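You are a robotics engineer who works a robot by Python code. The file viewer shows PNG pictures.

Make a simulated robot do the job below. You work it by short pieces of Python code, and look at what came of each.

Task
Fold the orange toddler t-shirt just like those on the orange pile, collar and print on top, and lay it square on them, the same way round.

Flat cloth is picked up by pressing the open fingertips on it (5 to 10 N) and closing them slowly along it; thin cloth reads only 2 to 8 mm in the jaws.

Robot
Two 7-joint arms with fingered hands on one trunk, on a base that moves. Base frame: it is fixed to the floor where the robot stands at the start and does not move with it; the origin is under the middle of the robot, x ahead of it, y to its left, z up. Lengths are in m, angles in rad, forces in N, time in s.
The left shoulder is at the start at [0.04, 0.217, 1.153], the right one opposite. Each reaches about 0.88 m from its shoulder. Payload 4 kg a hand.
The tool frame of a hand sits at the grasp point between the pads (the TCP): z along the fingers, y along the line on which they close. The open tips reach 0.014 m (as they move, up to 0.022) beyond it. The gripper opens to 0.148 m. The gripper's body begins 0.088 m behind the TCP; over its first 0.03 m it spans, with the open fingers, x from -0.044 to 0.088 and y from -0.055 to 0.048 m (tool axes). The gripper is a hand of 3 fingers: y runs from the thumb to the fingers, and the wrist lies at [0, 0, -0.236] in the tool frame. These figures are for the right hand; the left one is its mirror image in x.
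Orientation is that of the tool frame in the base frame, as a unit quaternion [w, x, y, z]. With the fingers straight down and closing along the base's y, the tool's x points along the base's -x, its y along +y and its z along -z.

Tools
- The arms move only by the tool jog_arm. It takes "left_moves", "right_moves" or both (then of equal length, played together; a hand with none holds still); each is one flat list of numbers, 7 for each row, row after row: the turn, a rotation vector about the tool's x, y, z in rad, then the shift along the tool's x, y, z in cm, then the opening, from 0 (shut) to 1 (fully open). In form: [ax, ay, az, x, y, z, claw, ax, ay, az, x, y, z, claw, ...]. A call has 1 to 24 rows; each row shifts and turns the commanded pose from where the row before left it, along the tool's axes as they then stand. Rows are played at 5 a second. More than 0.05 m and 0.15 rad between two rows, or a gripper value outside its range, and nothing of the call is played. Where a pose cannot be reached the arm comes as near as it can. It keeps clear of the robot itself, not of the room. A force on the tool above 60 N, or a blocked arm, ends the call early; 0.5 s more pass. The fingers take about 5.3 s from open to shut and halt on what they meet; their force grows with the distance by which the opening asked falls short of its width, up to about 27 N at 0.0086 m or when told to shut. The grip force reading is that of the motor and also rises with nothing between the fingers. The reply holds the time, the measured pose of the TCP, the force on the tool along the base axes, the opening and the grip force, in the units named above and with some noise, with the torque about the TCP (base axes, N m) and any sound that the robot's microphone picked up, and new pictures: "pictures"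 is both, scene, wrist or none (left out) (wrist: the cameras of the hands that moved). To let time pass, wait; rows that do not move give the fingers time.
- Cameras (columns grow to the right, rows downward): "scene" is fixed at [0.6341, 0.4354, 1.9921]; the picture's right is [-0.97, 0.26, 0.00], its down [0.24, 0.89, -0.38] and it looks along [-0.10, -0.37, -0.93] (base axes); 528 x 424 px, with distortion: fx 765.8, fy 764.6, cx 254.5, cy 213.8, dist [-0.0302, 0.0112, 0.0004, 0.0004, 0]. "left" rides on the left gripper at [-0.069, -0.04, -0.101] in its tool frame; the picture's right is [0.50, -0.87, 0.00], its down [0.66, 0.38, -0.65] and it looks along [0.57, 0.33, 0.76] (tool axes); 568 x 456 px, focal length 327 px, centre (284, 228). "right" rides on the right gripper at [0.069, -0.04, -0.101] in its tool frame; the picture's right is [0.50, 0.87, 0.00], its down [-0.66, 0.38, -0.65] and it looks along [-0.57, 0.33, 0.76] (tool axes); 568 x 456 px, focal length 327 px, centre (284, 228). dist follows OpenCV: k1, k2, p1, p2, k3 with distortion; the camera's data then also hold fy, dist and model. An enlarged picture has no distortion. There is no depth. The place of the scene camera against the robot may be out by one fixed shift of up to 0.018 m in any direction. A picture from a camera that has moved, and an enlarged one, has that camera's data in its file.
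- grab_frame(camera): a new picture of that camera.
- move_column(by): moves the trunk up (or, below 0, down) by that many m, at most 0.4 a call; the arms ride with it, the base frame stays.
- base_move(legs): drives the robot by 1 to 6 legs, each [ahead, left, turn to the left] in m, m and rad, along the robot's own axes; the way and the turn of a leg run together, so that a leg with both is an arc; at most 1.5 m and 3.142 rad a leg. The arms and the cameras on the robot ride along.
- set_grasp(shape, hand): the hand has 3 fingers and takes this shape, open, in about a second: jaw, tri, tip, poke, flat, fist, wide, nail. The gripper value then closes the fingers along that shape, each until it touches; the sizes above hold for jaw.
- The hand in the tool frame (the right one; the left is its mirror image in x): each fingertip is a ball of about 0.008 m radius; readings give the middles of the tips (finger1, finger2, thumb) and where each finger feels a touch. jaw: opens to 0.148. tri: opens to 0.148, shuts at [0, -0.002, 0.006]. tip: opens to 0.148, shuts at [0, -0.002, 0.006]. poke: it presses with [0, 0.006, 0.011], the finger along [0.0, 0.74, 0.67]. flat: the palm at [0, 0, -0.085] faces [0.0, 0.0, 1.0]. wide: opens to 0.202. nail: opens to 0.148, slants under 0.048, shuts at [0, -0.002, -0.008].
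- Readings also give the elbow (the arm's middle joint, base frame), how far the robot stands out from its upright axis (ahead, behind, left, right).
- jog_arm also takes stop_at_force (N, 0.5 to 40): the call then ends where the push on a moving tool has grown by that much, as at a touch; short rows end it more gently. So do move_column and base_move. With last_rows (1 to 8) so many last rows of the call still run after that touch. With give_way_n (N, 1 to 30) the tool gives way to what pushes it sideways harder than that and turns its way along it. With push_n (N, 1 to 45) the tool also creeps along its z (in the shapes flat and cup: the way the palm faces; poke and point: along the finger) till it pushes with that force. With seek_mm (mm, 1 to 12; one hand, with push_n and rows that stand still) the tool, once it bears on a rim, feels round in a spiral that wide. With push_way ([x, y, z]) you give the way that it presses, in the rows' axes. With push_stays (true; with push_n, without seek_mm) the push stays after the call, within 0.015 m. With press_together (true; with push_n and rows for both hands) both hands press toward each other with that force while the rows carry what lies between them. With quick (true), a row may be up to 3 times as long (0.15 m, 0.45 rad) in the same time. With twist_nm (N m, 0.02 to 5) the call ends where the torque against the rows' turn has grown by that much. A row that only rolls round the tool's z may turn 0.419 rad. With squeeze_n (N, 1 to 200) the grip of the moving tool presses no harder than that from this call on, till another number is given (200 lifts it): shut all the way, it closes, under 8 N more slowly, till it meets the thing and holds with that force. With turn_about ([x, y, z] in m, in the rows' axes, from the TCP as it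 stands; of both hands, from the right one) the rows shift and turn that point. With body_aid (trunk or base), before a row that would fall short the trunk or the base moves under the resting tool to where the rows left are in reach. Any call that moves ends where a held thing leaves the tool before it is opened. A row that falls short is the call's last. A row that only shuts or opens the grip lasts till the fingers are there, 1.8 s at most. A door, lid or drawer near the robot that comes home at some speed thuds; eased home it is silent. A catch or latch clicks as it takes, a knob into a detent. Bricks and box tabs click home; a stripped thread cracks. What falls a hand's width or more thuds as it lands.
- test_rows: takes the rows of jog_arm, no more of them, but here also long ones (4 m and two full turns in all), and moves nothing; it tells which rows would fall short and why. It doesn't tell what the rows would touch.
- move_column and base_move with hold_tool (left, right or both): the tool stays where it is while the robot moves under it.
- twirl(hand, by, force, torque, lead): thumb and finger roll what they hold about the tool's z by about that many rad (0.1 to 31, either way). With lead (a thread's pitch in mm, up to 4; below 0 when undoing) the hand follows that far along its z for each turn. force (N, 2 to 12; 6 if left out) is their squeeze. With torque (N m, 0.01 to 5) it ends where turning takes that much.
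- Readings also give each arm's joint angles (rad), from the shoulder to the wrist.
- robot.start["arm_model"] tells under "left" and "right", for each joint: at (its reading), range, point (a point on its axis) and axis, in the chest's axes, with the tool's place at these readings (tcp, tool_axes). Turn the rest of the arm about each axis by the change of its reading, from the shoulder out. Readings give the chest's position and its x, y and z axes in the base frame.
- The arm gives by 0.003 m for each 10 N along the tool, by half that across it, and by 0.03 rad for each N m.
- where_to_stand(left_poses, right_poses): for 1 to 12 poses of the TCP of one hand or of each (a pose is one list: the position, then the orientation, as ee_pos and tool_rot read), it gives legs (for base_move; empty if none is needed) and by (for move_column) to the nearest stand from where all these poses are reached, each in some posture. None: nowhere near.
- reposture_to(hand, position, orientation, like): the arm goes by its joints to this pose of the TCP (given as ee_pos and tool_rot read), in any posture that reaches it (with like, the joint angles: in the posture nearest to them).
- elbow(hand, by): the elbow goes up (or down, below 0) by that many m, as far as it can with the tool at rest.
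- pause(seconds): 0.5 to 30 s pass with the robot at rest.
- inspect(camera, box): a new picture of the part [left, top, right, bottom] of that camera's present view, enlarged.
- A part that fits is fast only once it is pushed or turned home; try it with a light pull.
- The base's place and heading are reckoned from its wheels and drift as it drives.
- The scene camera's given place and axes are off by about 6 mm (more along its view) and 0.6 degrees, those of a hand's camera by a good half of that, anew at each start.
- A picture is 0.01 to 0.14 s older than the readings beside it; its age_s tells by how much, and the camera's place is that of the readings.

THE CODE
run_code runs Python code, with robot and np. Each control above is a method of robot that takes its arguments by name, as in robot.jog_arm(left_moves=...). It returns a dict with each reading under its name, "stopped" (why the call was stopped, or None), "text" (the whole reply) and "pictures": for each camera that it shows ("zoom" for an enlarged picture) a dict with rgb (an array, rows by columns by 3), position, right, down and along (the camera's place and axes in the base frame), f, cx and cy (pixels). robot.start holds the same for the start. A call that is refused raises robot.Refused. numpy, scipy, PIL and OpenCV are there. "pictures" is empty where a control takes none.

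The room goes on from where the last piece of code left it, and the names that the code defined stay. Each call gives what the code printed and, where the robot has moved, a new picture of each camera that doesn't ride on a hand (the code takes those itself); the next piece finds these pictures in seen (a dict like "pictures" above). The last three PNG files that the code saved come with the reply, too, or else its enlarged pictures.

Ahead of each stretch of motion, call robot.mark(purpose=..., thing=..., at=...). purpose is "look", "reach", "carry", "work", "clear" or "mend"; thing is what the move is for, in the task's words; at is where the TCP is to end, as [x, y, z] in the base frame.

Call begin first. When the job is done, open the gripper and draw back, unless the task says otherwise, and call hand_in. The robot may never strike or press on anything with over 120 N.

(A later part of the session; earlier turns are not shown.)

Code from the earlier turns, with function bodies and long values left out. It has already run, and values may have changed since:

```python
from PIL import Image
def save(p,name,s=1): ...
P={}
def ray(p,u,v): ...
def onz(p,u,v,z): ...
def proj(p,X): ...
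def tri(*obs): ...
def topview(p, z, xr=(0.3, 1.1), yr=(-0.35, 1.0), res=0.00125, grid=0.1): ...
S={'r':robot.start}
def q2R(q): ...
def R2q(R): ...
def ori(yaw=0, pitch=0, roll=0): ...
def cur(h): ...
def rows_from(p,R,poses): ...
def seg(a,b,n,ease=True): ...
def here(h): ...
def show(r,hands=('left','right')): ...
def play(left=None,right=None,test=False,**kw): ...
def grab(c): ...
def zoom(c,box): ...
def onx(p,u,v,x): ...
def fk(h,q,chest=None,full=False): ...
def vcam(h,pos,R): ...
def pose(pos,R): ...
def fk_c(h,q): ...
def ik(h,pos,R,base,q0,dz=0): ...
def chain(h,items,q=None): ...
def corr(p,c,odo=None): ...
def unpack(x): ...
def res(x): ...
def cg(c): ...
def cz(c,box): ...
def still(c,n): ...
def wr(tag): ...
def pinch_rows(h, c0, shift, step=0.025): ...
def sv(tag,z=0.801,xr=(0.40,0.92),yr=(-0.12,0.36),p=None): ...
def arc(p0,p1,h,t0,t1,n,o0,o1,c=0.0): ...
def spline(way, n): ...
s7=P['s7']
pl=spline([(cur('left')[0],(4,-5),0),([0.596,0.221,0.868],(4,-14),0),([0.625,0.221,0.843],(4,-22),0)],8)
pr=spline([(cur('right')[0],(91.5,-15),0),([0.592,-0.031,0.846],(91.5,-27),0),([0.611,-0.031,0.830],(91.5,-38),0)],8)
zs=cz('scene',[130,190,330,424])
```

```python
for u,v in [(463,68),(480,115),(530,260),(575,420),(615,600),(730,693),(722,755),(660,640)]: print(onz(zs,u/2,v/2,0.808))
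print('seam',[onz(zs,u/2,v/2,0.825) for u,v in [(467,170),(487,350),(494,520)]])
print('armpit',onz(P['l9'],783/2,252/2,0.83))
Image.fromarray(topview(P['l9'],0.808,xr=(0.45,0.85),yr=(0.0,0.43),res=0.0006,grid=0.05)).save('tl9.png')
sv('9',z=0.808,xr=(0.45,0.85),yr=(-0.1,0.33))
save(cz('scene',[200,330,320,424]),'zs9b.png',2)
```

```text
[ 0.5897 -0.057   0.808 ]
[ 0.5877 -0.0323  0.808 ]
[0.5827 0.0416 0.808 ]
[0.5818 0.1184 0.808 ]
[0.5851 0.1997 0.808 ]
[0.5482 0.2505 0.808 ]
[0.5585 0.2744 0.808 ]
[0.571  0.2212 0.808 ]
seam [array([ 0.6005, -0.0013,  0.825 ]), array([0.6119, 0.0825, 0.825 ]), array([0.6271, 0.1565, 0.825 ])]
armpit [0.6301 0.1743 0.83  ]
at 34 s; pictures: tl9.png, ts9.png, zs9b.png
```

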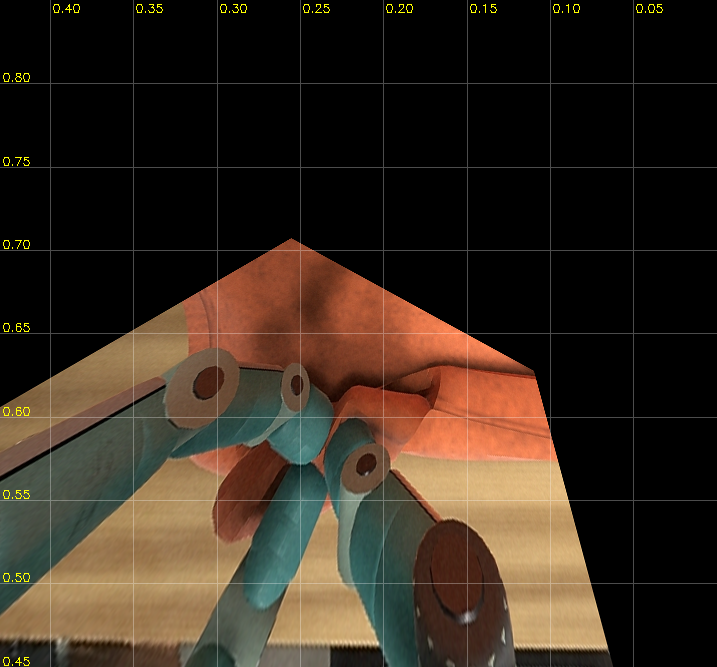

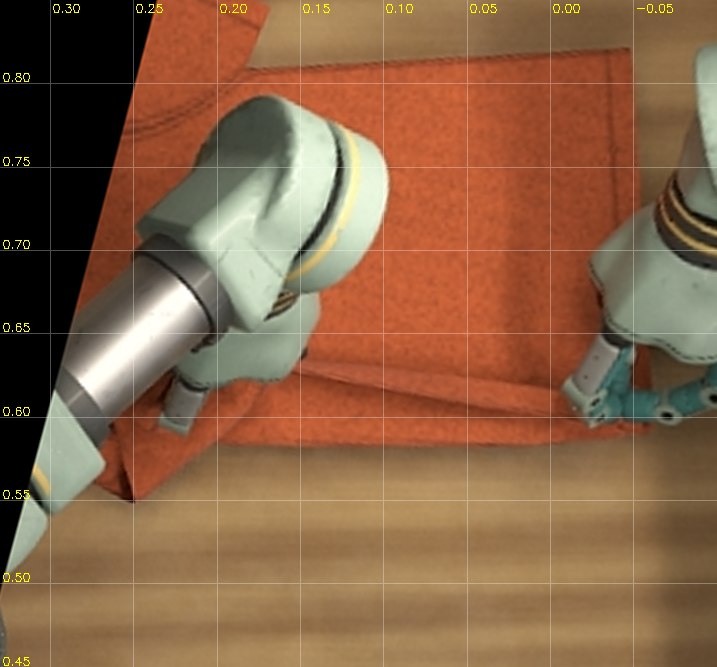

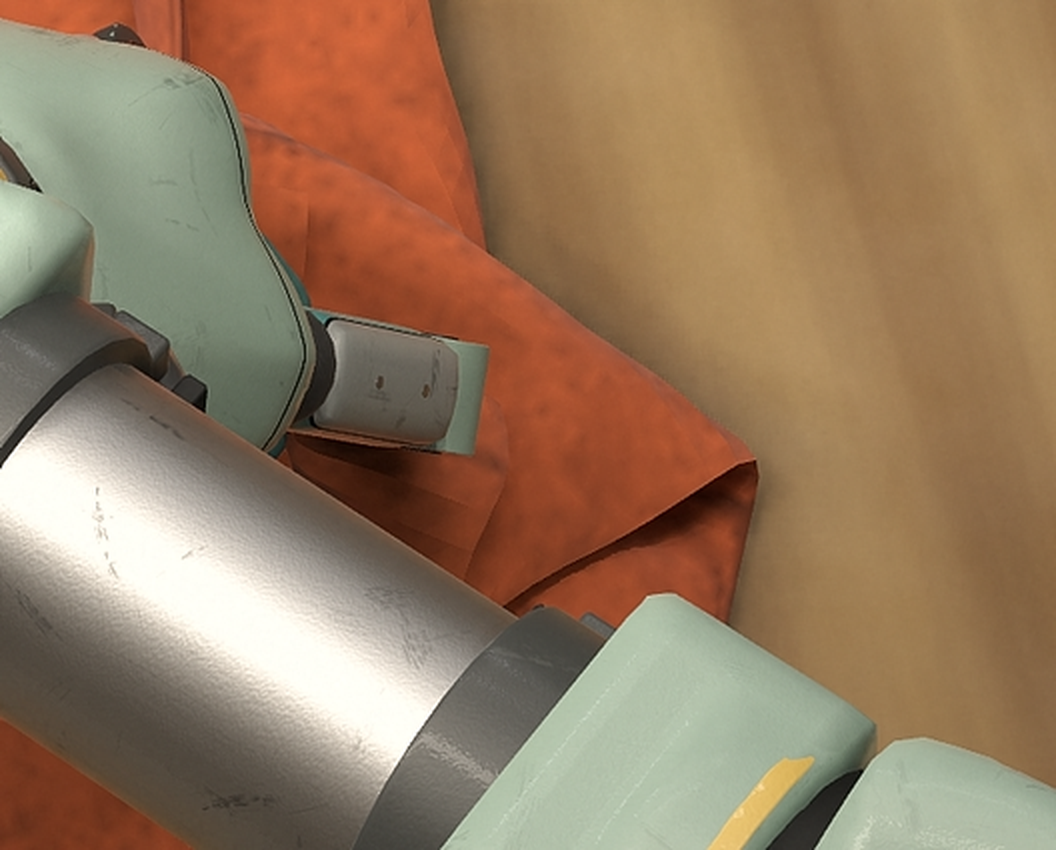

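```python
robot.mark(purpose="work",thing="orange t-shirt, fold the near side in",at=[0.686,0.205,0.825])
pl=spline([(cur('left')[0],(4,-22),0),([0.652,0.219,0.828],(4,-22),0),([0.686,0.205,0.825],(4,-20),0)],8)
pr=spline([(cur('right')[0],(91.5,-38),0),([0.620,-0.031,0.823],(91.5,-38),0),([0.624,-0.031,0.821],(91.5,-38),0)],8)
r=play(left=pl,right=pr)
wr('10'); zs=cz('scene',[130,190,330,424]); save(zs,'zs10.png',2)
```

```text
t 37.5 stopped: None
  left [0.6881 0.204  0.8241] z [-0.34 -0.   -0.94] y [-0.07  1.    0.02] F [-0.2, -0.4, 0.1] w 0.0164 g 26.7 elb [0.51, 0.311, 1.103]
  right [ 0.6241 -0.0309  0.8212] z [-0.62 -0.   -0.78] y [-0.78 -0.03  0.62] F [0.6, -0.2, 1.6] w 0.018 g 27.3 elb [0.512, -0.105, 1.102]
at 38 s; pictures: scene, l10.png, r10.png, zs10.png
```

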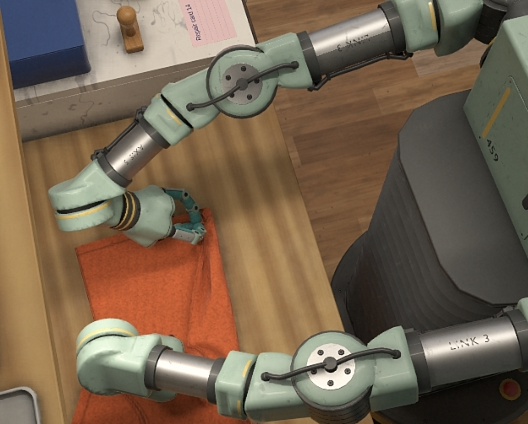

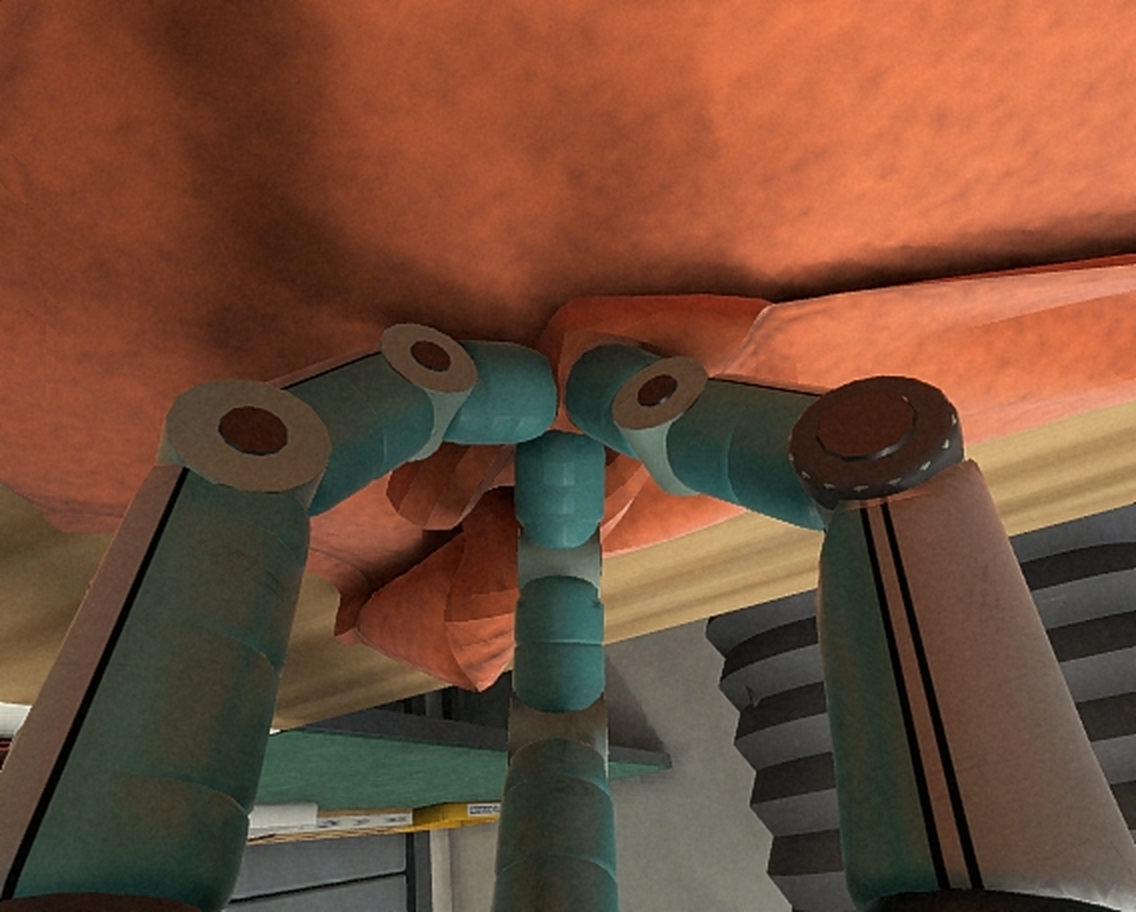

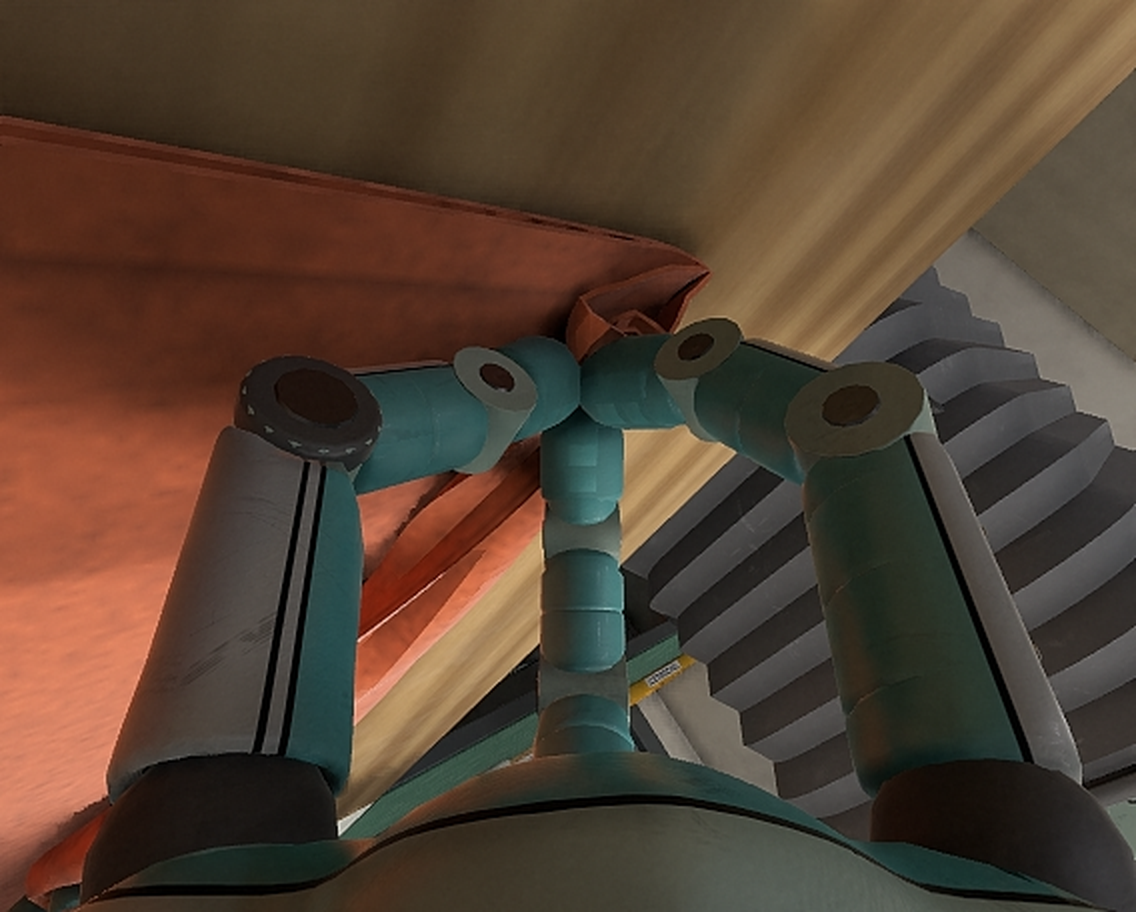

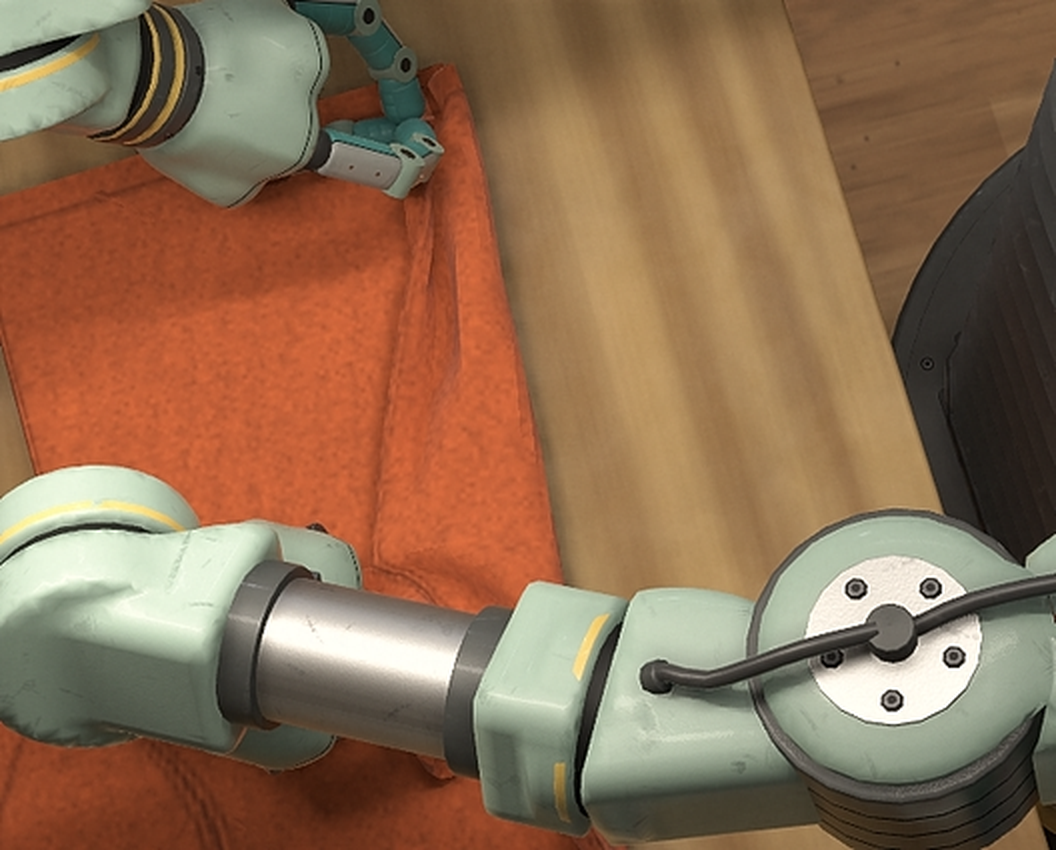

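```python
for u,v in [(455,65),(490,200),(530,390),(563,580),(600,835)]: print('fold',onz(zs,u/2,v/2,0.806))
print('seam',[onz(zs,u/2,v/2,0.81) for u,v in [(405,220),(385,400),(372,565)]])
print('far',onz(P['s10'],76,247,0.801),onz(zs,35/2,470/2,0.801))
sv('10',z=0.806,xr=(0.45,0.88),yr=(-0.1,0.33))
Image.fromarray(topview(P['l10'],0.808,xr=(0.45,0.85),yr=(0.0,0.43),res=0.0006,grid=0.05)).save('tl10.png')
save(cz('left',[140,130,400,360]),'zl10.png',2)
```

```text
fold [ 0.5929 -0.0602  0.806 ]
fold [0.5932 0.0084 0.806 ]
fold [0.5975 0.0995 0.806 ]
fold [0.6045 0.1852 0.806 ]
fold [0.6163 0.2926 0.806 ]
seam [array([0.6327, 0.0092, 0.81  ]), array([0.6604, 0.0886, 0.81  ]), array([0.6825, 0.1585, 0.81  ])]
far [ 0.8231 -0.0517  0.801 ] [0.8166 0.0771 0.801 ]
at 38 s; pictures: ts10.png, tl10.png, zl10.png
```

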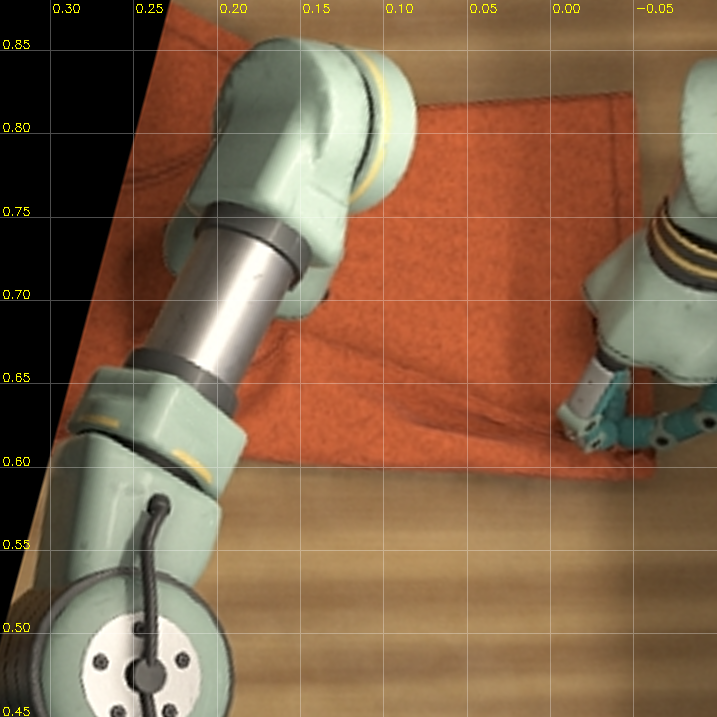

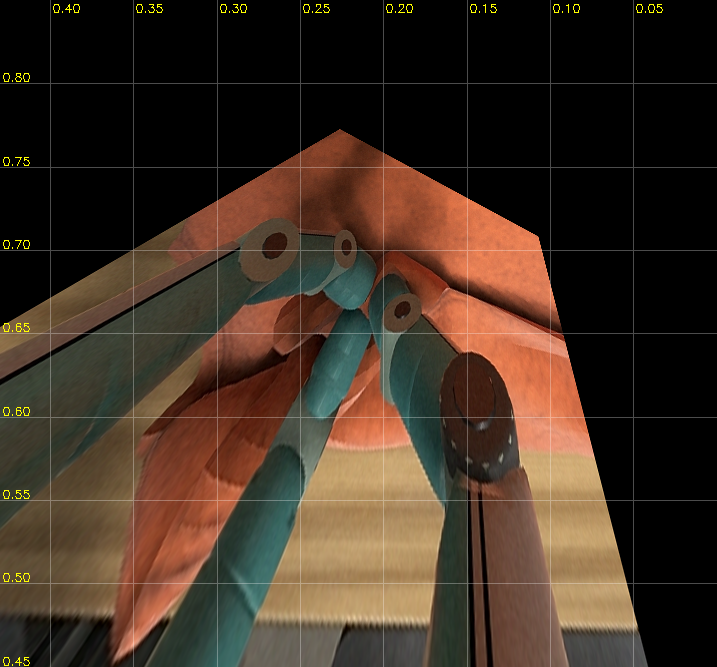

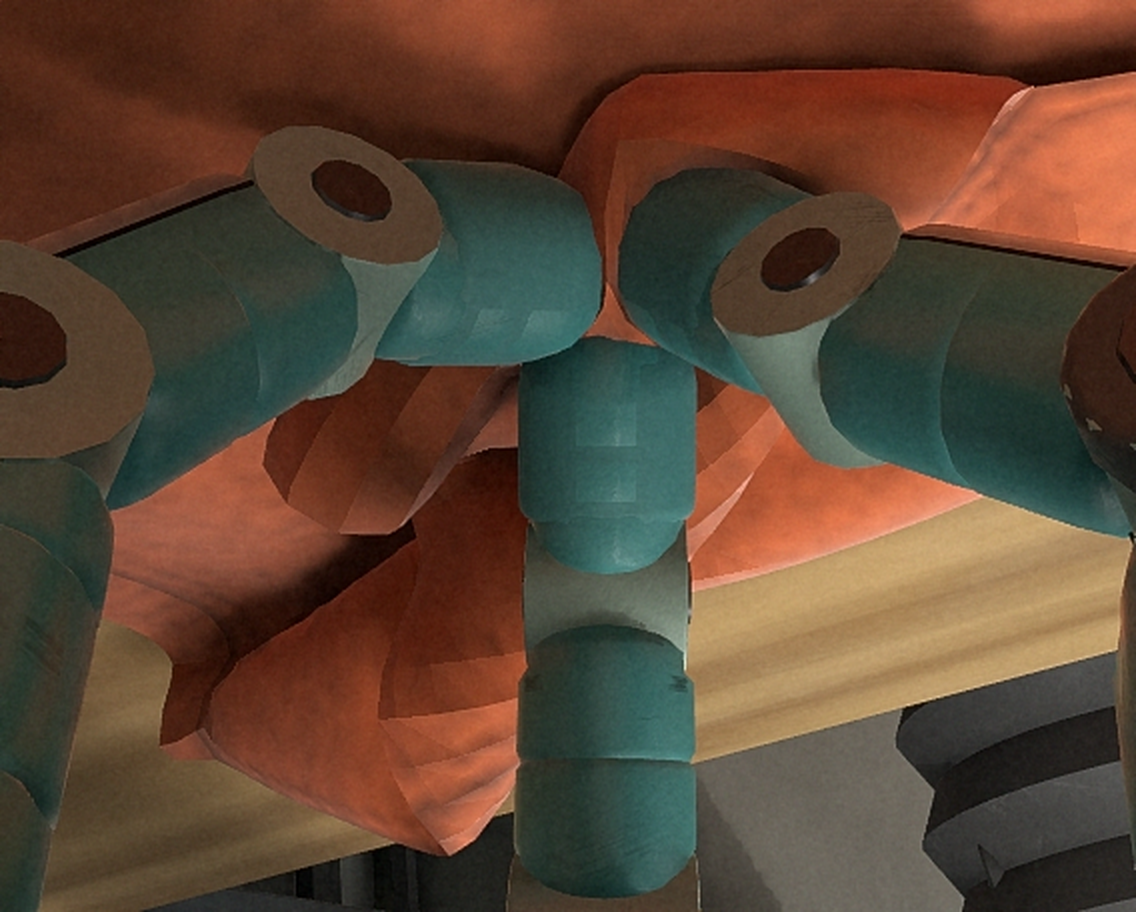

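```python
robot.mark(purpose="mend",thing="orange t-shirt, ease the near fold back to its line",at=[0.628,0.220,0.826])
pl=spline([(cur('left')[0],(4,-20),0),([0.655,0.215,0.843],(4,-20),0),([0.618,0.221,0.840],(4,-22),0),([0.626,0.221,0.826],(4,-24),0)],10)
pr=spline([(cur('right')[0],(91.5,-38),0),([0.618,-0.030,0.825],(91.5,-38),0),([0.612,-0.030,0.825],(91.5,-38),0),([0.616,-0.030,0.821],(91.5,-38),0)],10)
r=play(left=pl,right=pr)
wr('11'); zs=cz('scene',[130,190,330,424]); save(zs,'zs11.png',2)
```

```text
t 41.0 stopped: None
  left [0.6236 0.2215 0.8273] z [-0.41  0.   -0.91] y [-0.06  1.    0.03] F [0.0, -0.5, 0.1] w 0.0164 g 26.8 elb [0.504, 0.397, 1.101]
  right [ 0.6162 -0.0306  0.8204] z [-0.61  0.   -0.79] y [-0.79 -0.03  0.61] F [0.3, 0.2, 1.9] w 0.018 g 27.0 elb [0.512, -0.128, 1.112]
at 41 s; pictures: scene, l11.png, r11.png, zs11.png
```

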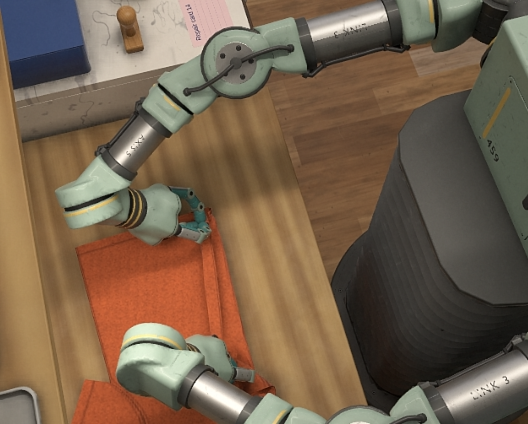

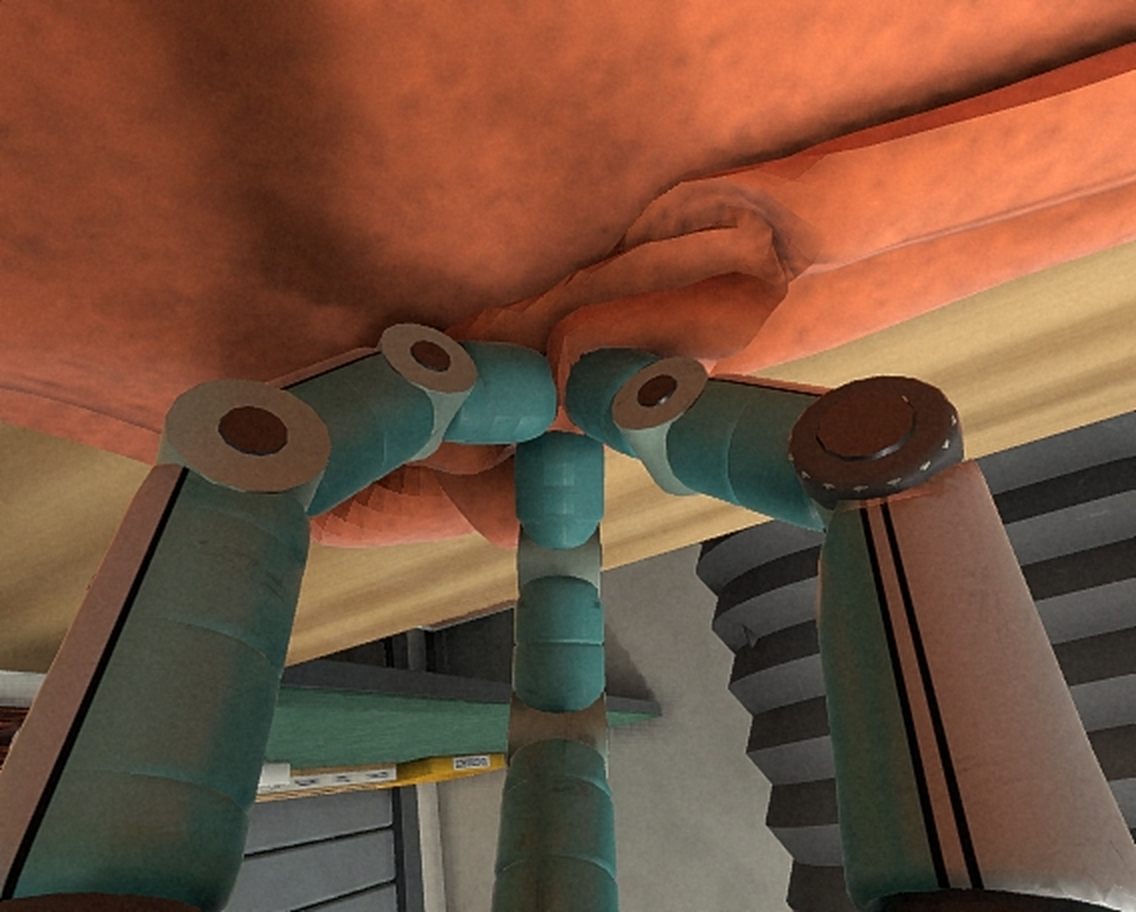

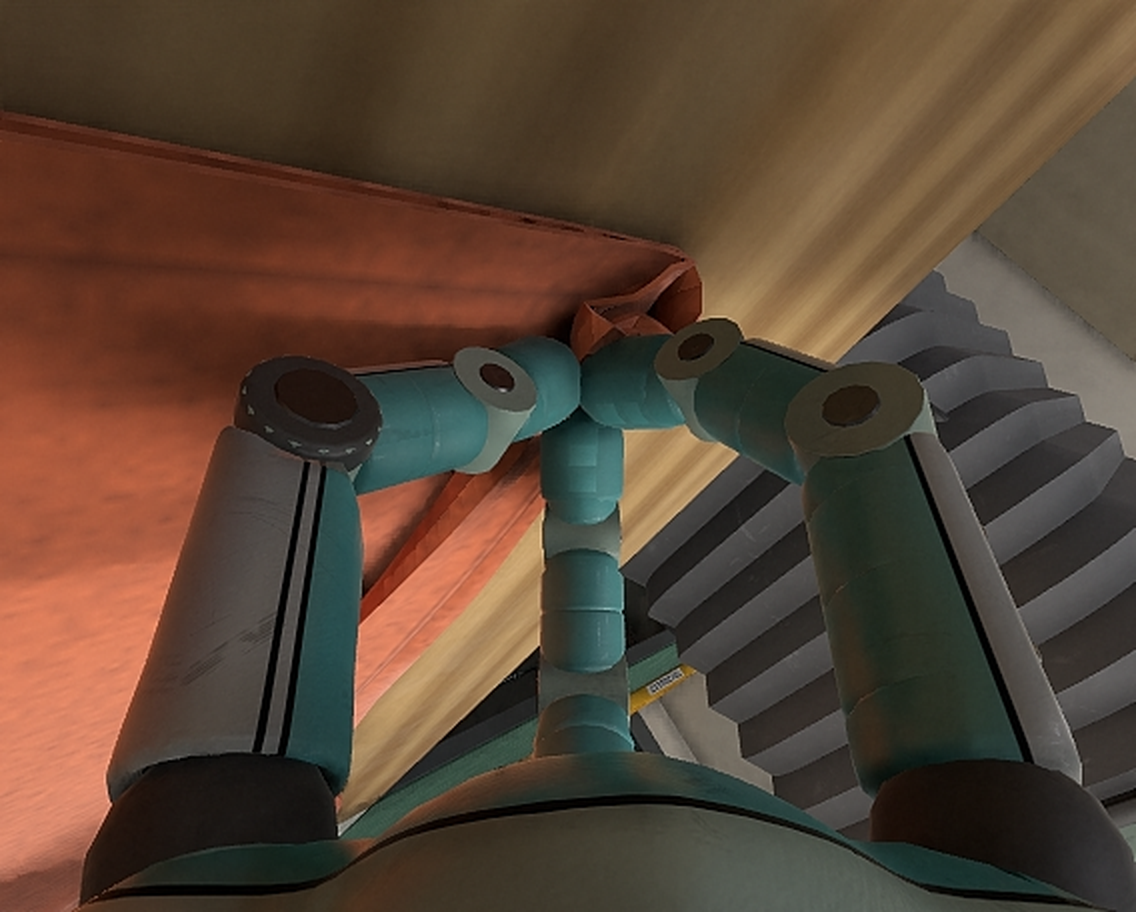

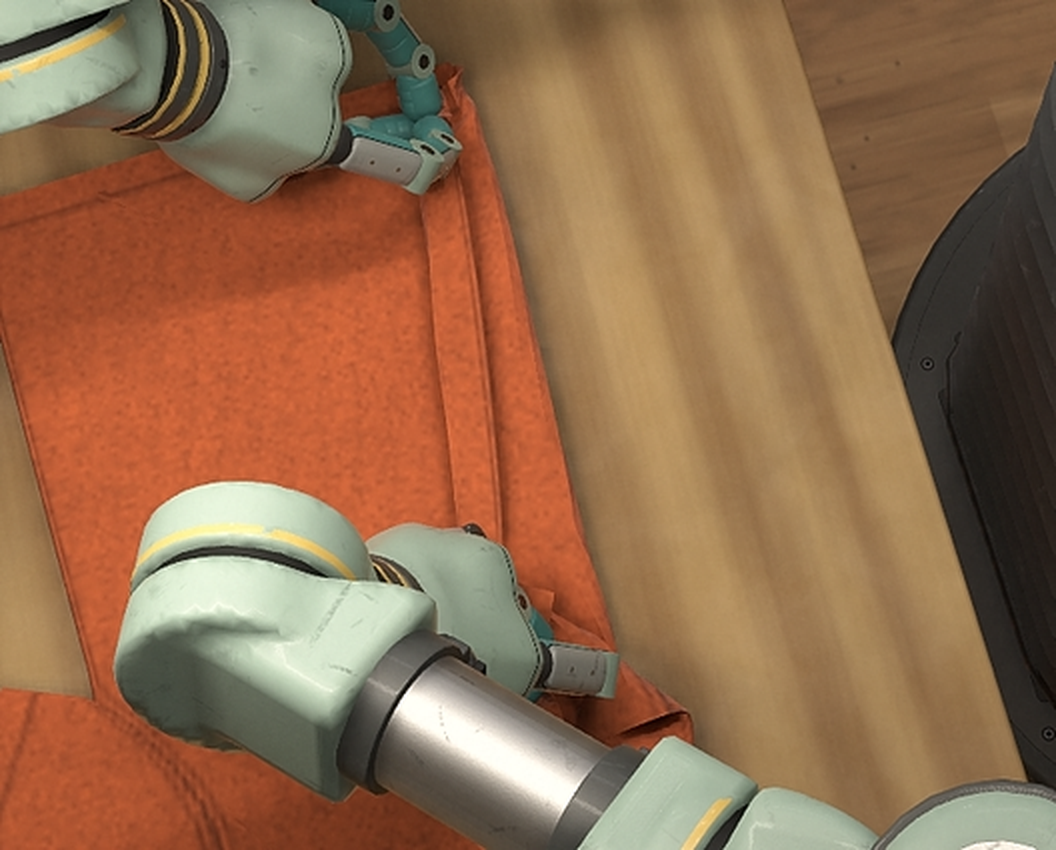

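```python
robot.mark(purpose="mend",thing="orange t-shirt, lay the near side flat to regrip the sleeve",at=[0.487,0.219,0.822])
pl=spline([(cur('left')[0],(4,-24),0),([0.598,0.221,0.880],(4,-14),0),([0.545,0.220,0.868],(4,-4),0),([0.487,0.217,0.822],(4,0),0)],14)
pr=spline([(cur('right')[0],(91.5,-38),0),([0.598,-0.030,0.852],(91.5,-25),0),([0.572,-0.029,0.845],(91.5,-10),0),([0.556,-0.026,0.826],(91.5,0),0)],14)
r=play(left=pl,right=pr)
pl=[(cur('left')[0],ori(4),0.23)]+seg((cur('left')[0],ori(4),0.23),([0.478,0.228,0.885],ori(4),0.23),5)
r=play(left=pl)
wr('12'); zs=cz('scene',[130,190,380,424]); save(zs,'zs12.png',2)
```

```text
t 45.1 stopped: None
  left [0.4866 0.2167 0.8218] z [-0.01 -0.   -1.  ] y [-0.07  1.   -0.  ] F [0.5, 0.3, -0.2] w 0.0164 g 27.0 elb [0.463, 0.496, 1.07]
  right [ 0.5556 -0.0258  0.8262] z [-0.  0. -1.] y [-1.   -0.03  0.  ] F [-0.2, -0.5, 0.2] w 0.018 g 26.7 elb [0.472, -0.277, 1.158]
t 47.0 stopped: None
  left [0.4781 0.228  0.8847] z [ 0.01  0.   -1.  ] y [-0.07  1.    0.  ] F [-0.4, -0.2, 0.6] w 0.035 g 0.1 elb [0.466, 0.507, 1.113]
  right [ 0.5557 -0.0256  0.8261] z [-0.  0. -1.] y [-1.   -0.03  0.  ] F [0.0, -0.3, 0.0] w 0.018 g 26.8 elb [0.472, -0.277, 1.158]
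at 47 s; pictures: scene, l12.png, r12.png, zs12.png
```

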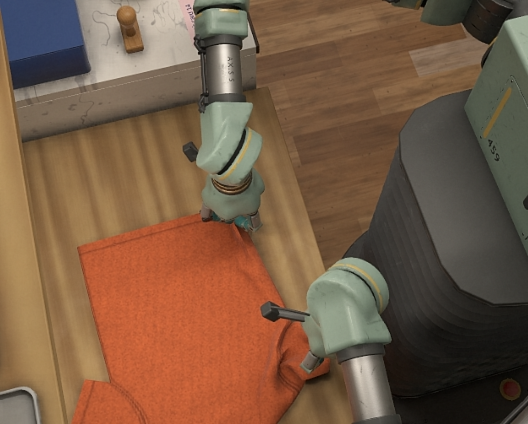

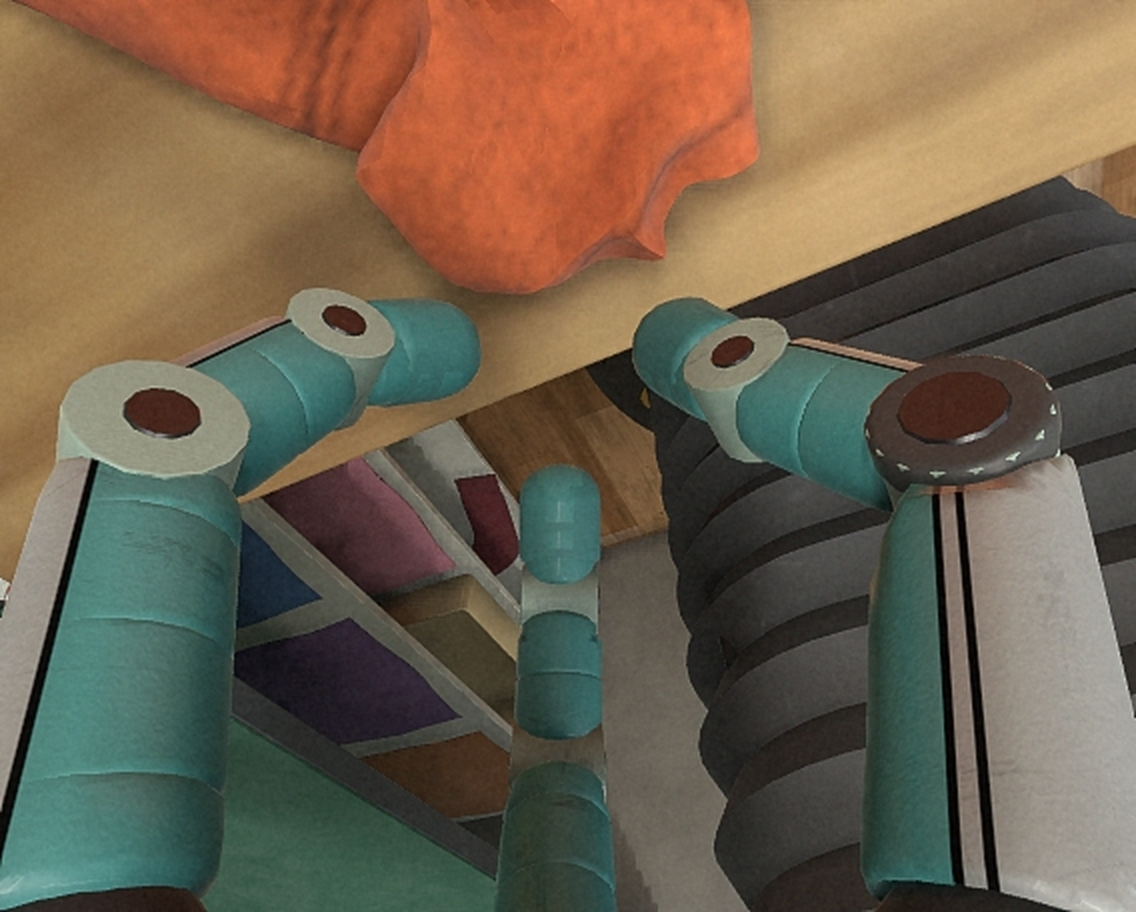

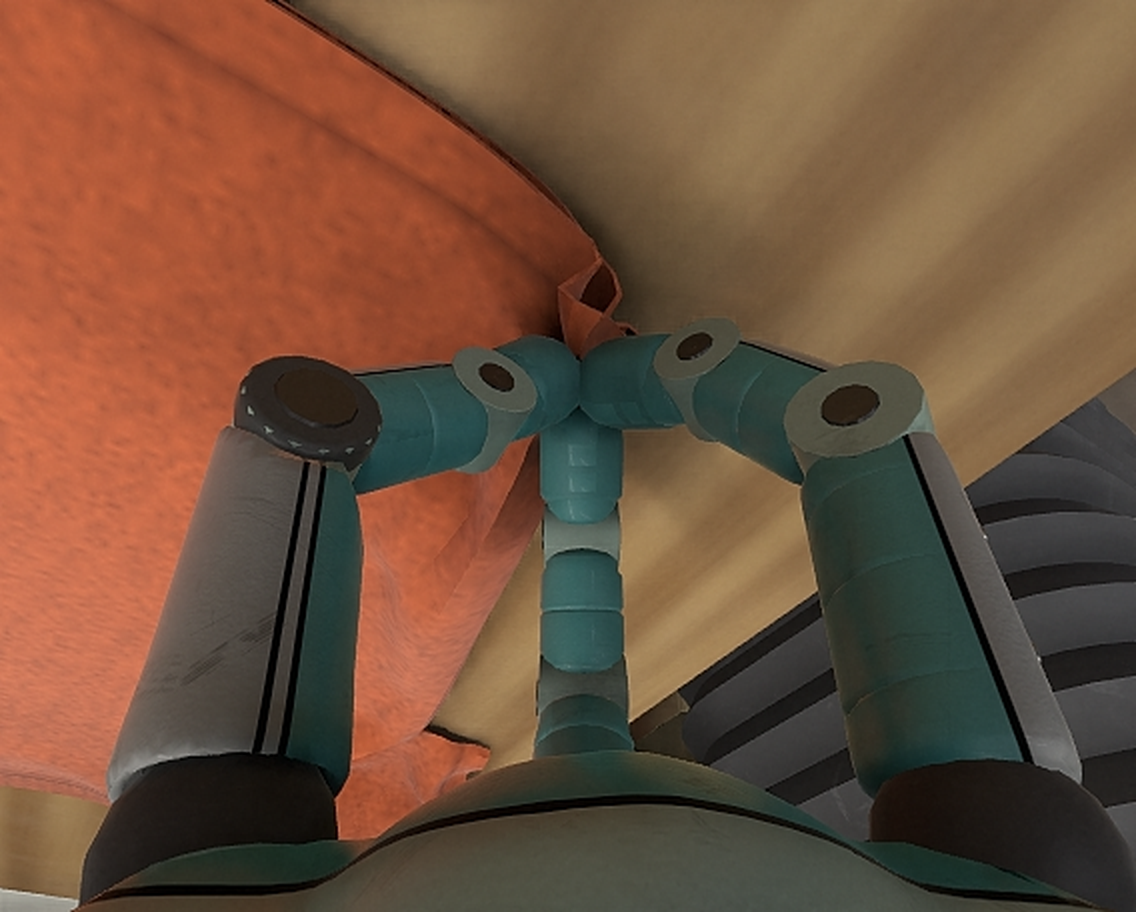

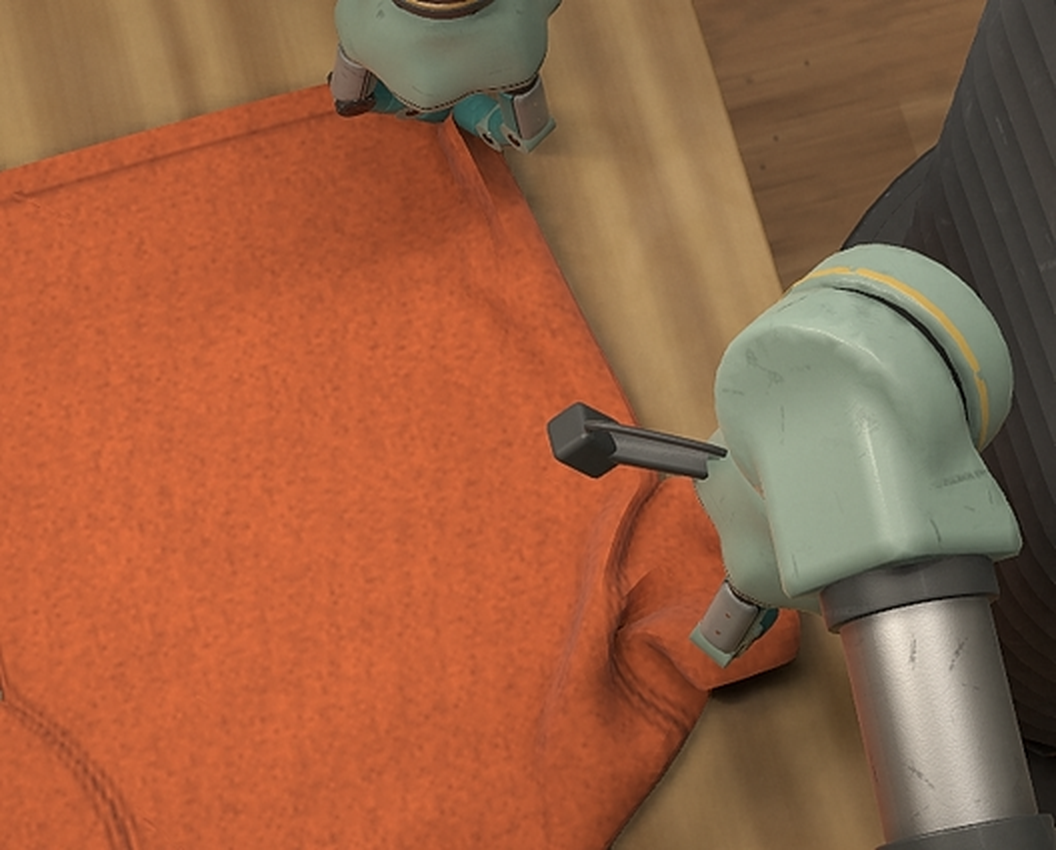

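```python
Zs=cz('scene',[250,320,350,424]); save(Zs,'za.png',2)
Zl=cz('left',[140,0,400,190]); save(Zl,'zb.png',2)
a=topview(P['l12'],0.812,xr=(0.42,0.62),yr=(0.12,0.34),res=0.0004,grid=0.02); b=topview(Zs,0.812,xr=(0.42,0.62),yr=(0.12,0.34),res=0.0004,grid=0.02)
Image.fromarray(np.hstack([a,b])).save('ab.png')
print(tri((P['l12'],358/2,170/2),(zs,710/2,688/2)),tri((P['l12'],500/2,293/2),(zs,797/2,655/2)))
```

```text
(array([0.5217, 0.2586, 0.8238]), [0.0013592045276729948, 0.0013592045276728914]) (array([0.477 , 0.251 , 0.8062]), [0.002065223330914753, 0.0020652233309147406])
at 47 s; pictures: za.png, zb.png, ab.png
```

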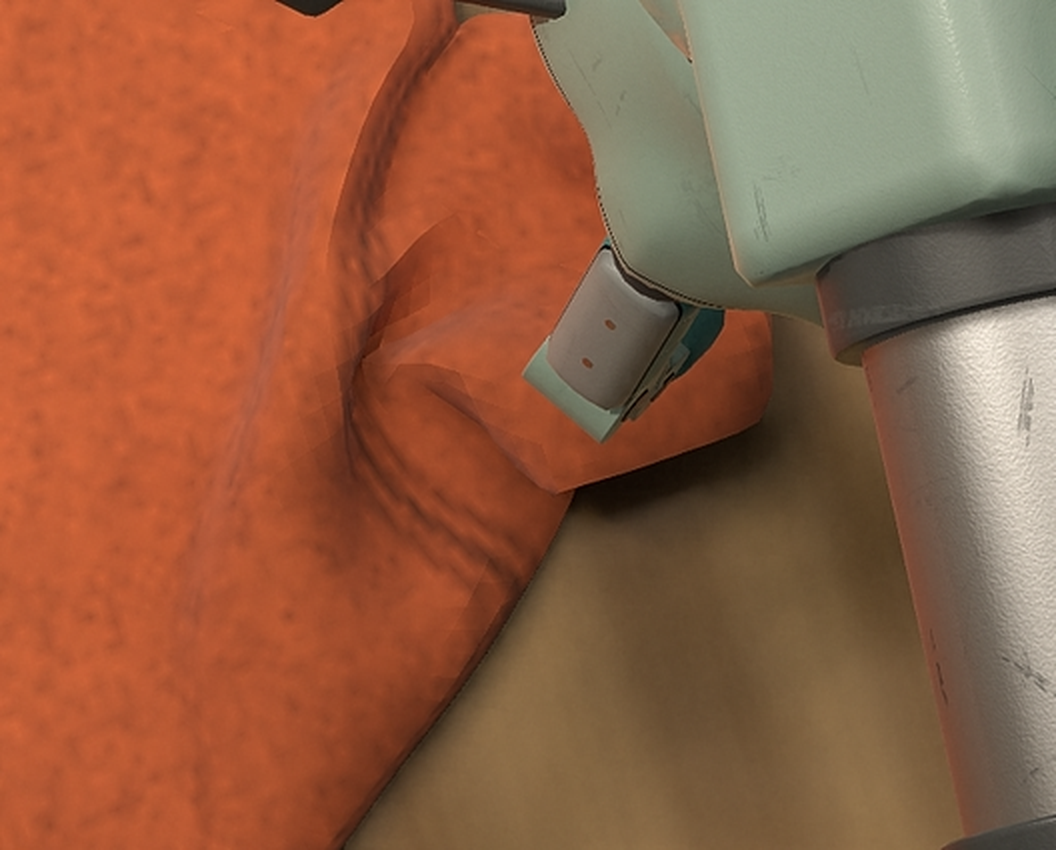

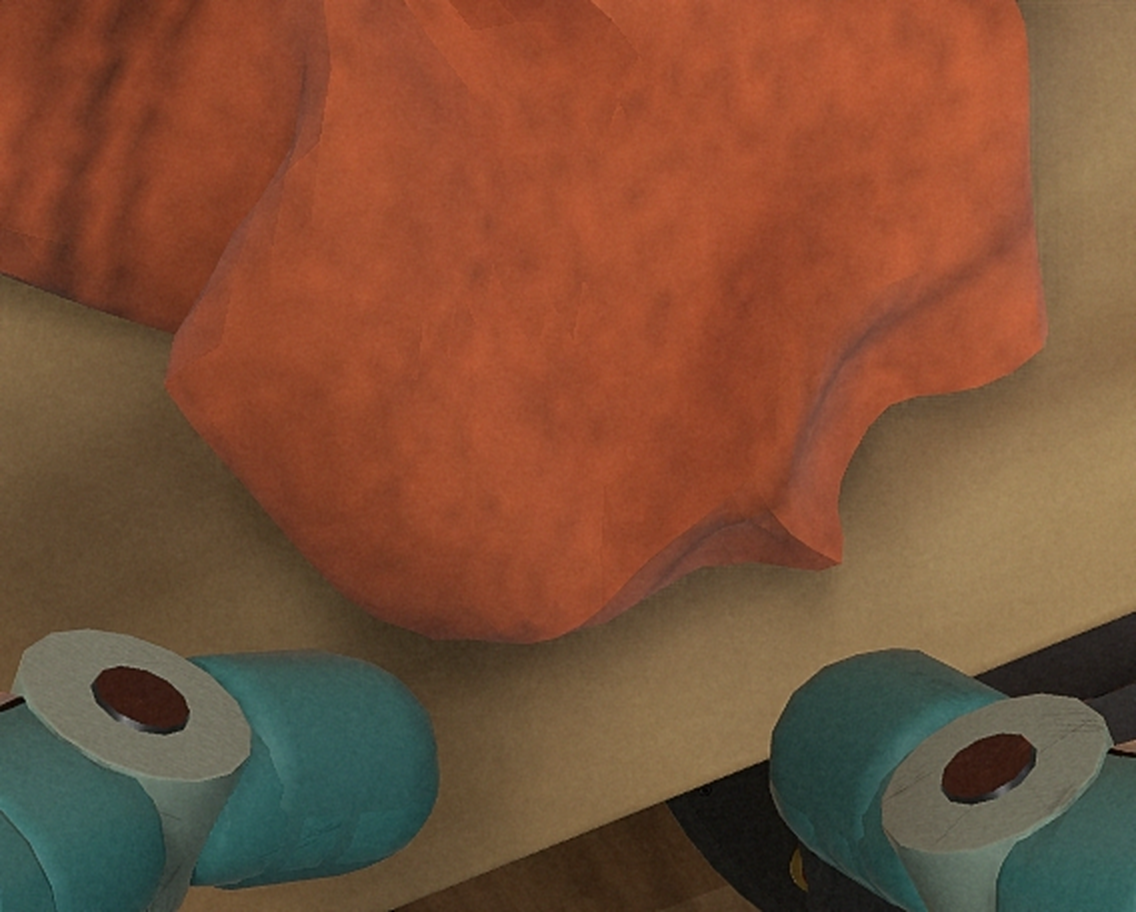

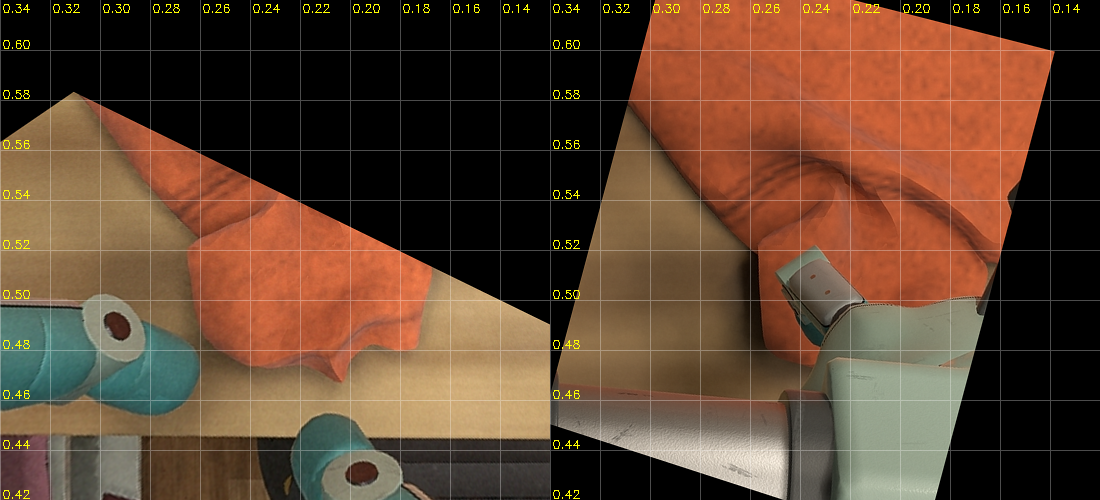

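```python
robot.mark(purpose="mend",thing="orange t-shirt, regrip the near sleeve at its tip",at=[0.481,0.242,0.815])
pl=spline([(cur('left')[0],(4,0),0.23),([0.480,0.240,0.858],(50,0),0.23),([0.481,0.242,0.820],(60,0),0.23)],12)
r=play(left=pl)
r=robot.jog_arm(left_moves=still(0.23,5),push_n=7); S['r']=r; show(r,['left'])
P['l13']=cg('left'); save(P['l13'],'l13.png',2)
```

```text
Traceback (most recent call last):
  File "code36", line 3, in <module>
    r=play(left=pl)
  File "code4", line 38, in play
    r=robot.jog_arm(**a,**kw); S['r']=r
Refused: row 2 steps farther than a row can; nothing moved
at 47 s; pictures: scene
```

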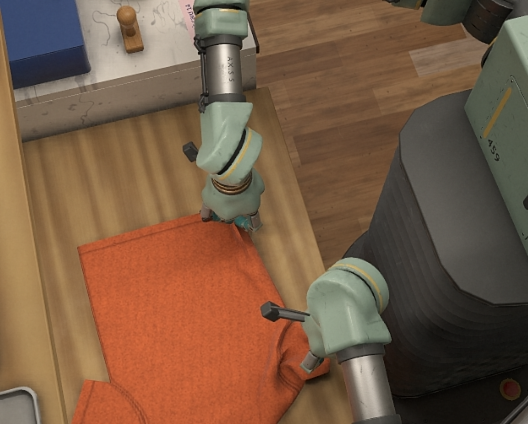

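```python
pl=spline([(cur('left')[0],(4,0),0.23),([0.480,0.239,0.858],(35,0),0.23),([0.481,0.242,0.820],(60,0),0.23)],11)
r=play(left=pl)
r=robot.jog_arm(left_moves=still(0.23,5),push_n=7); S['r']=r; show(r,['left'])
P['l13']=cg('left'); save(P['l13'],'l13.png',2)
```

```text
t 49.7 stopped: None
  left [0.4809 0.2428 0.8203] z [-0. -0. -1.] y [-0.87  0.5   0.  ] F [0.1, 0.2, 0.3] w 0.035 g 0.0 elb [0.438, 0.519, 1.034]
  right [ 0.5557 -0.0256  0.8262] z [-0.  0. -1.] y [-1.   -0.03  0.  ] F [-0.4, -0.7, 0.6] w 0.018 g 27.7 elb [0.472, -0.277, 1.158]
t 51.1 stopped: None
  left [0.4815 0.2419 0.8152] z [ 0. -0. -1.] y [-0.87  0.5  -0.01] F [0.4, 0.2, 6.0] w 0.0353 g 0.0 elb [0.436, 0.519, 1.0311]
at 51 s; pictures: scene, l13.png
```

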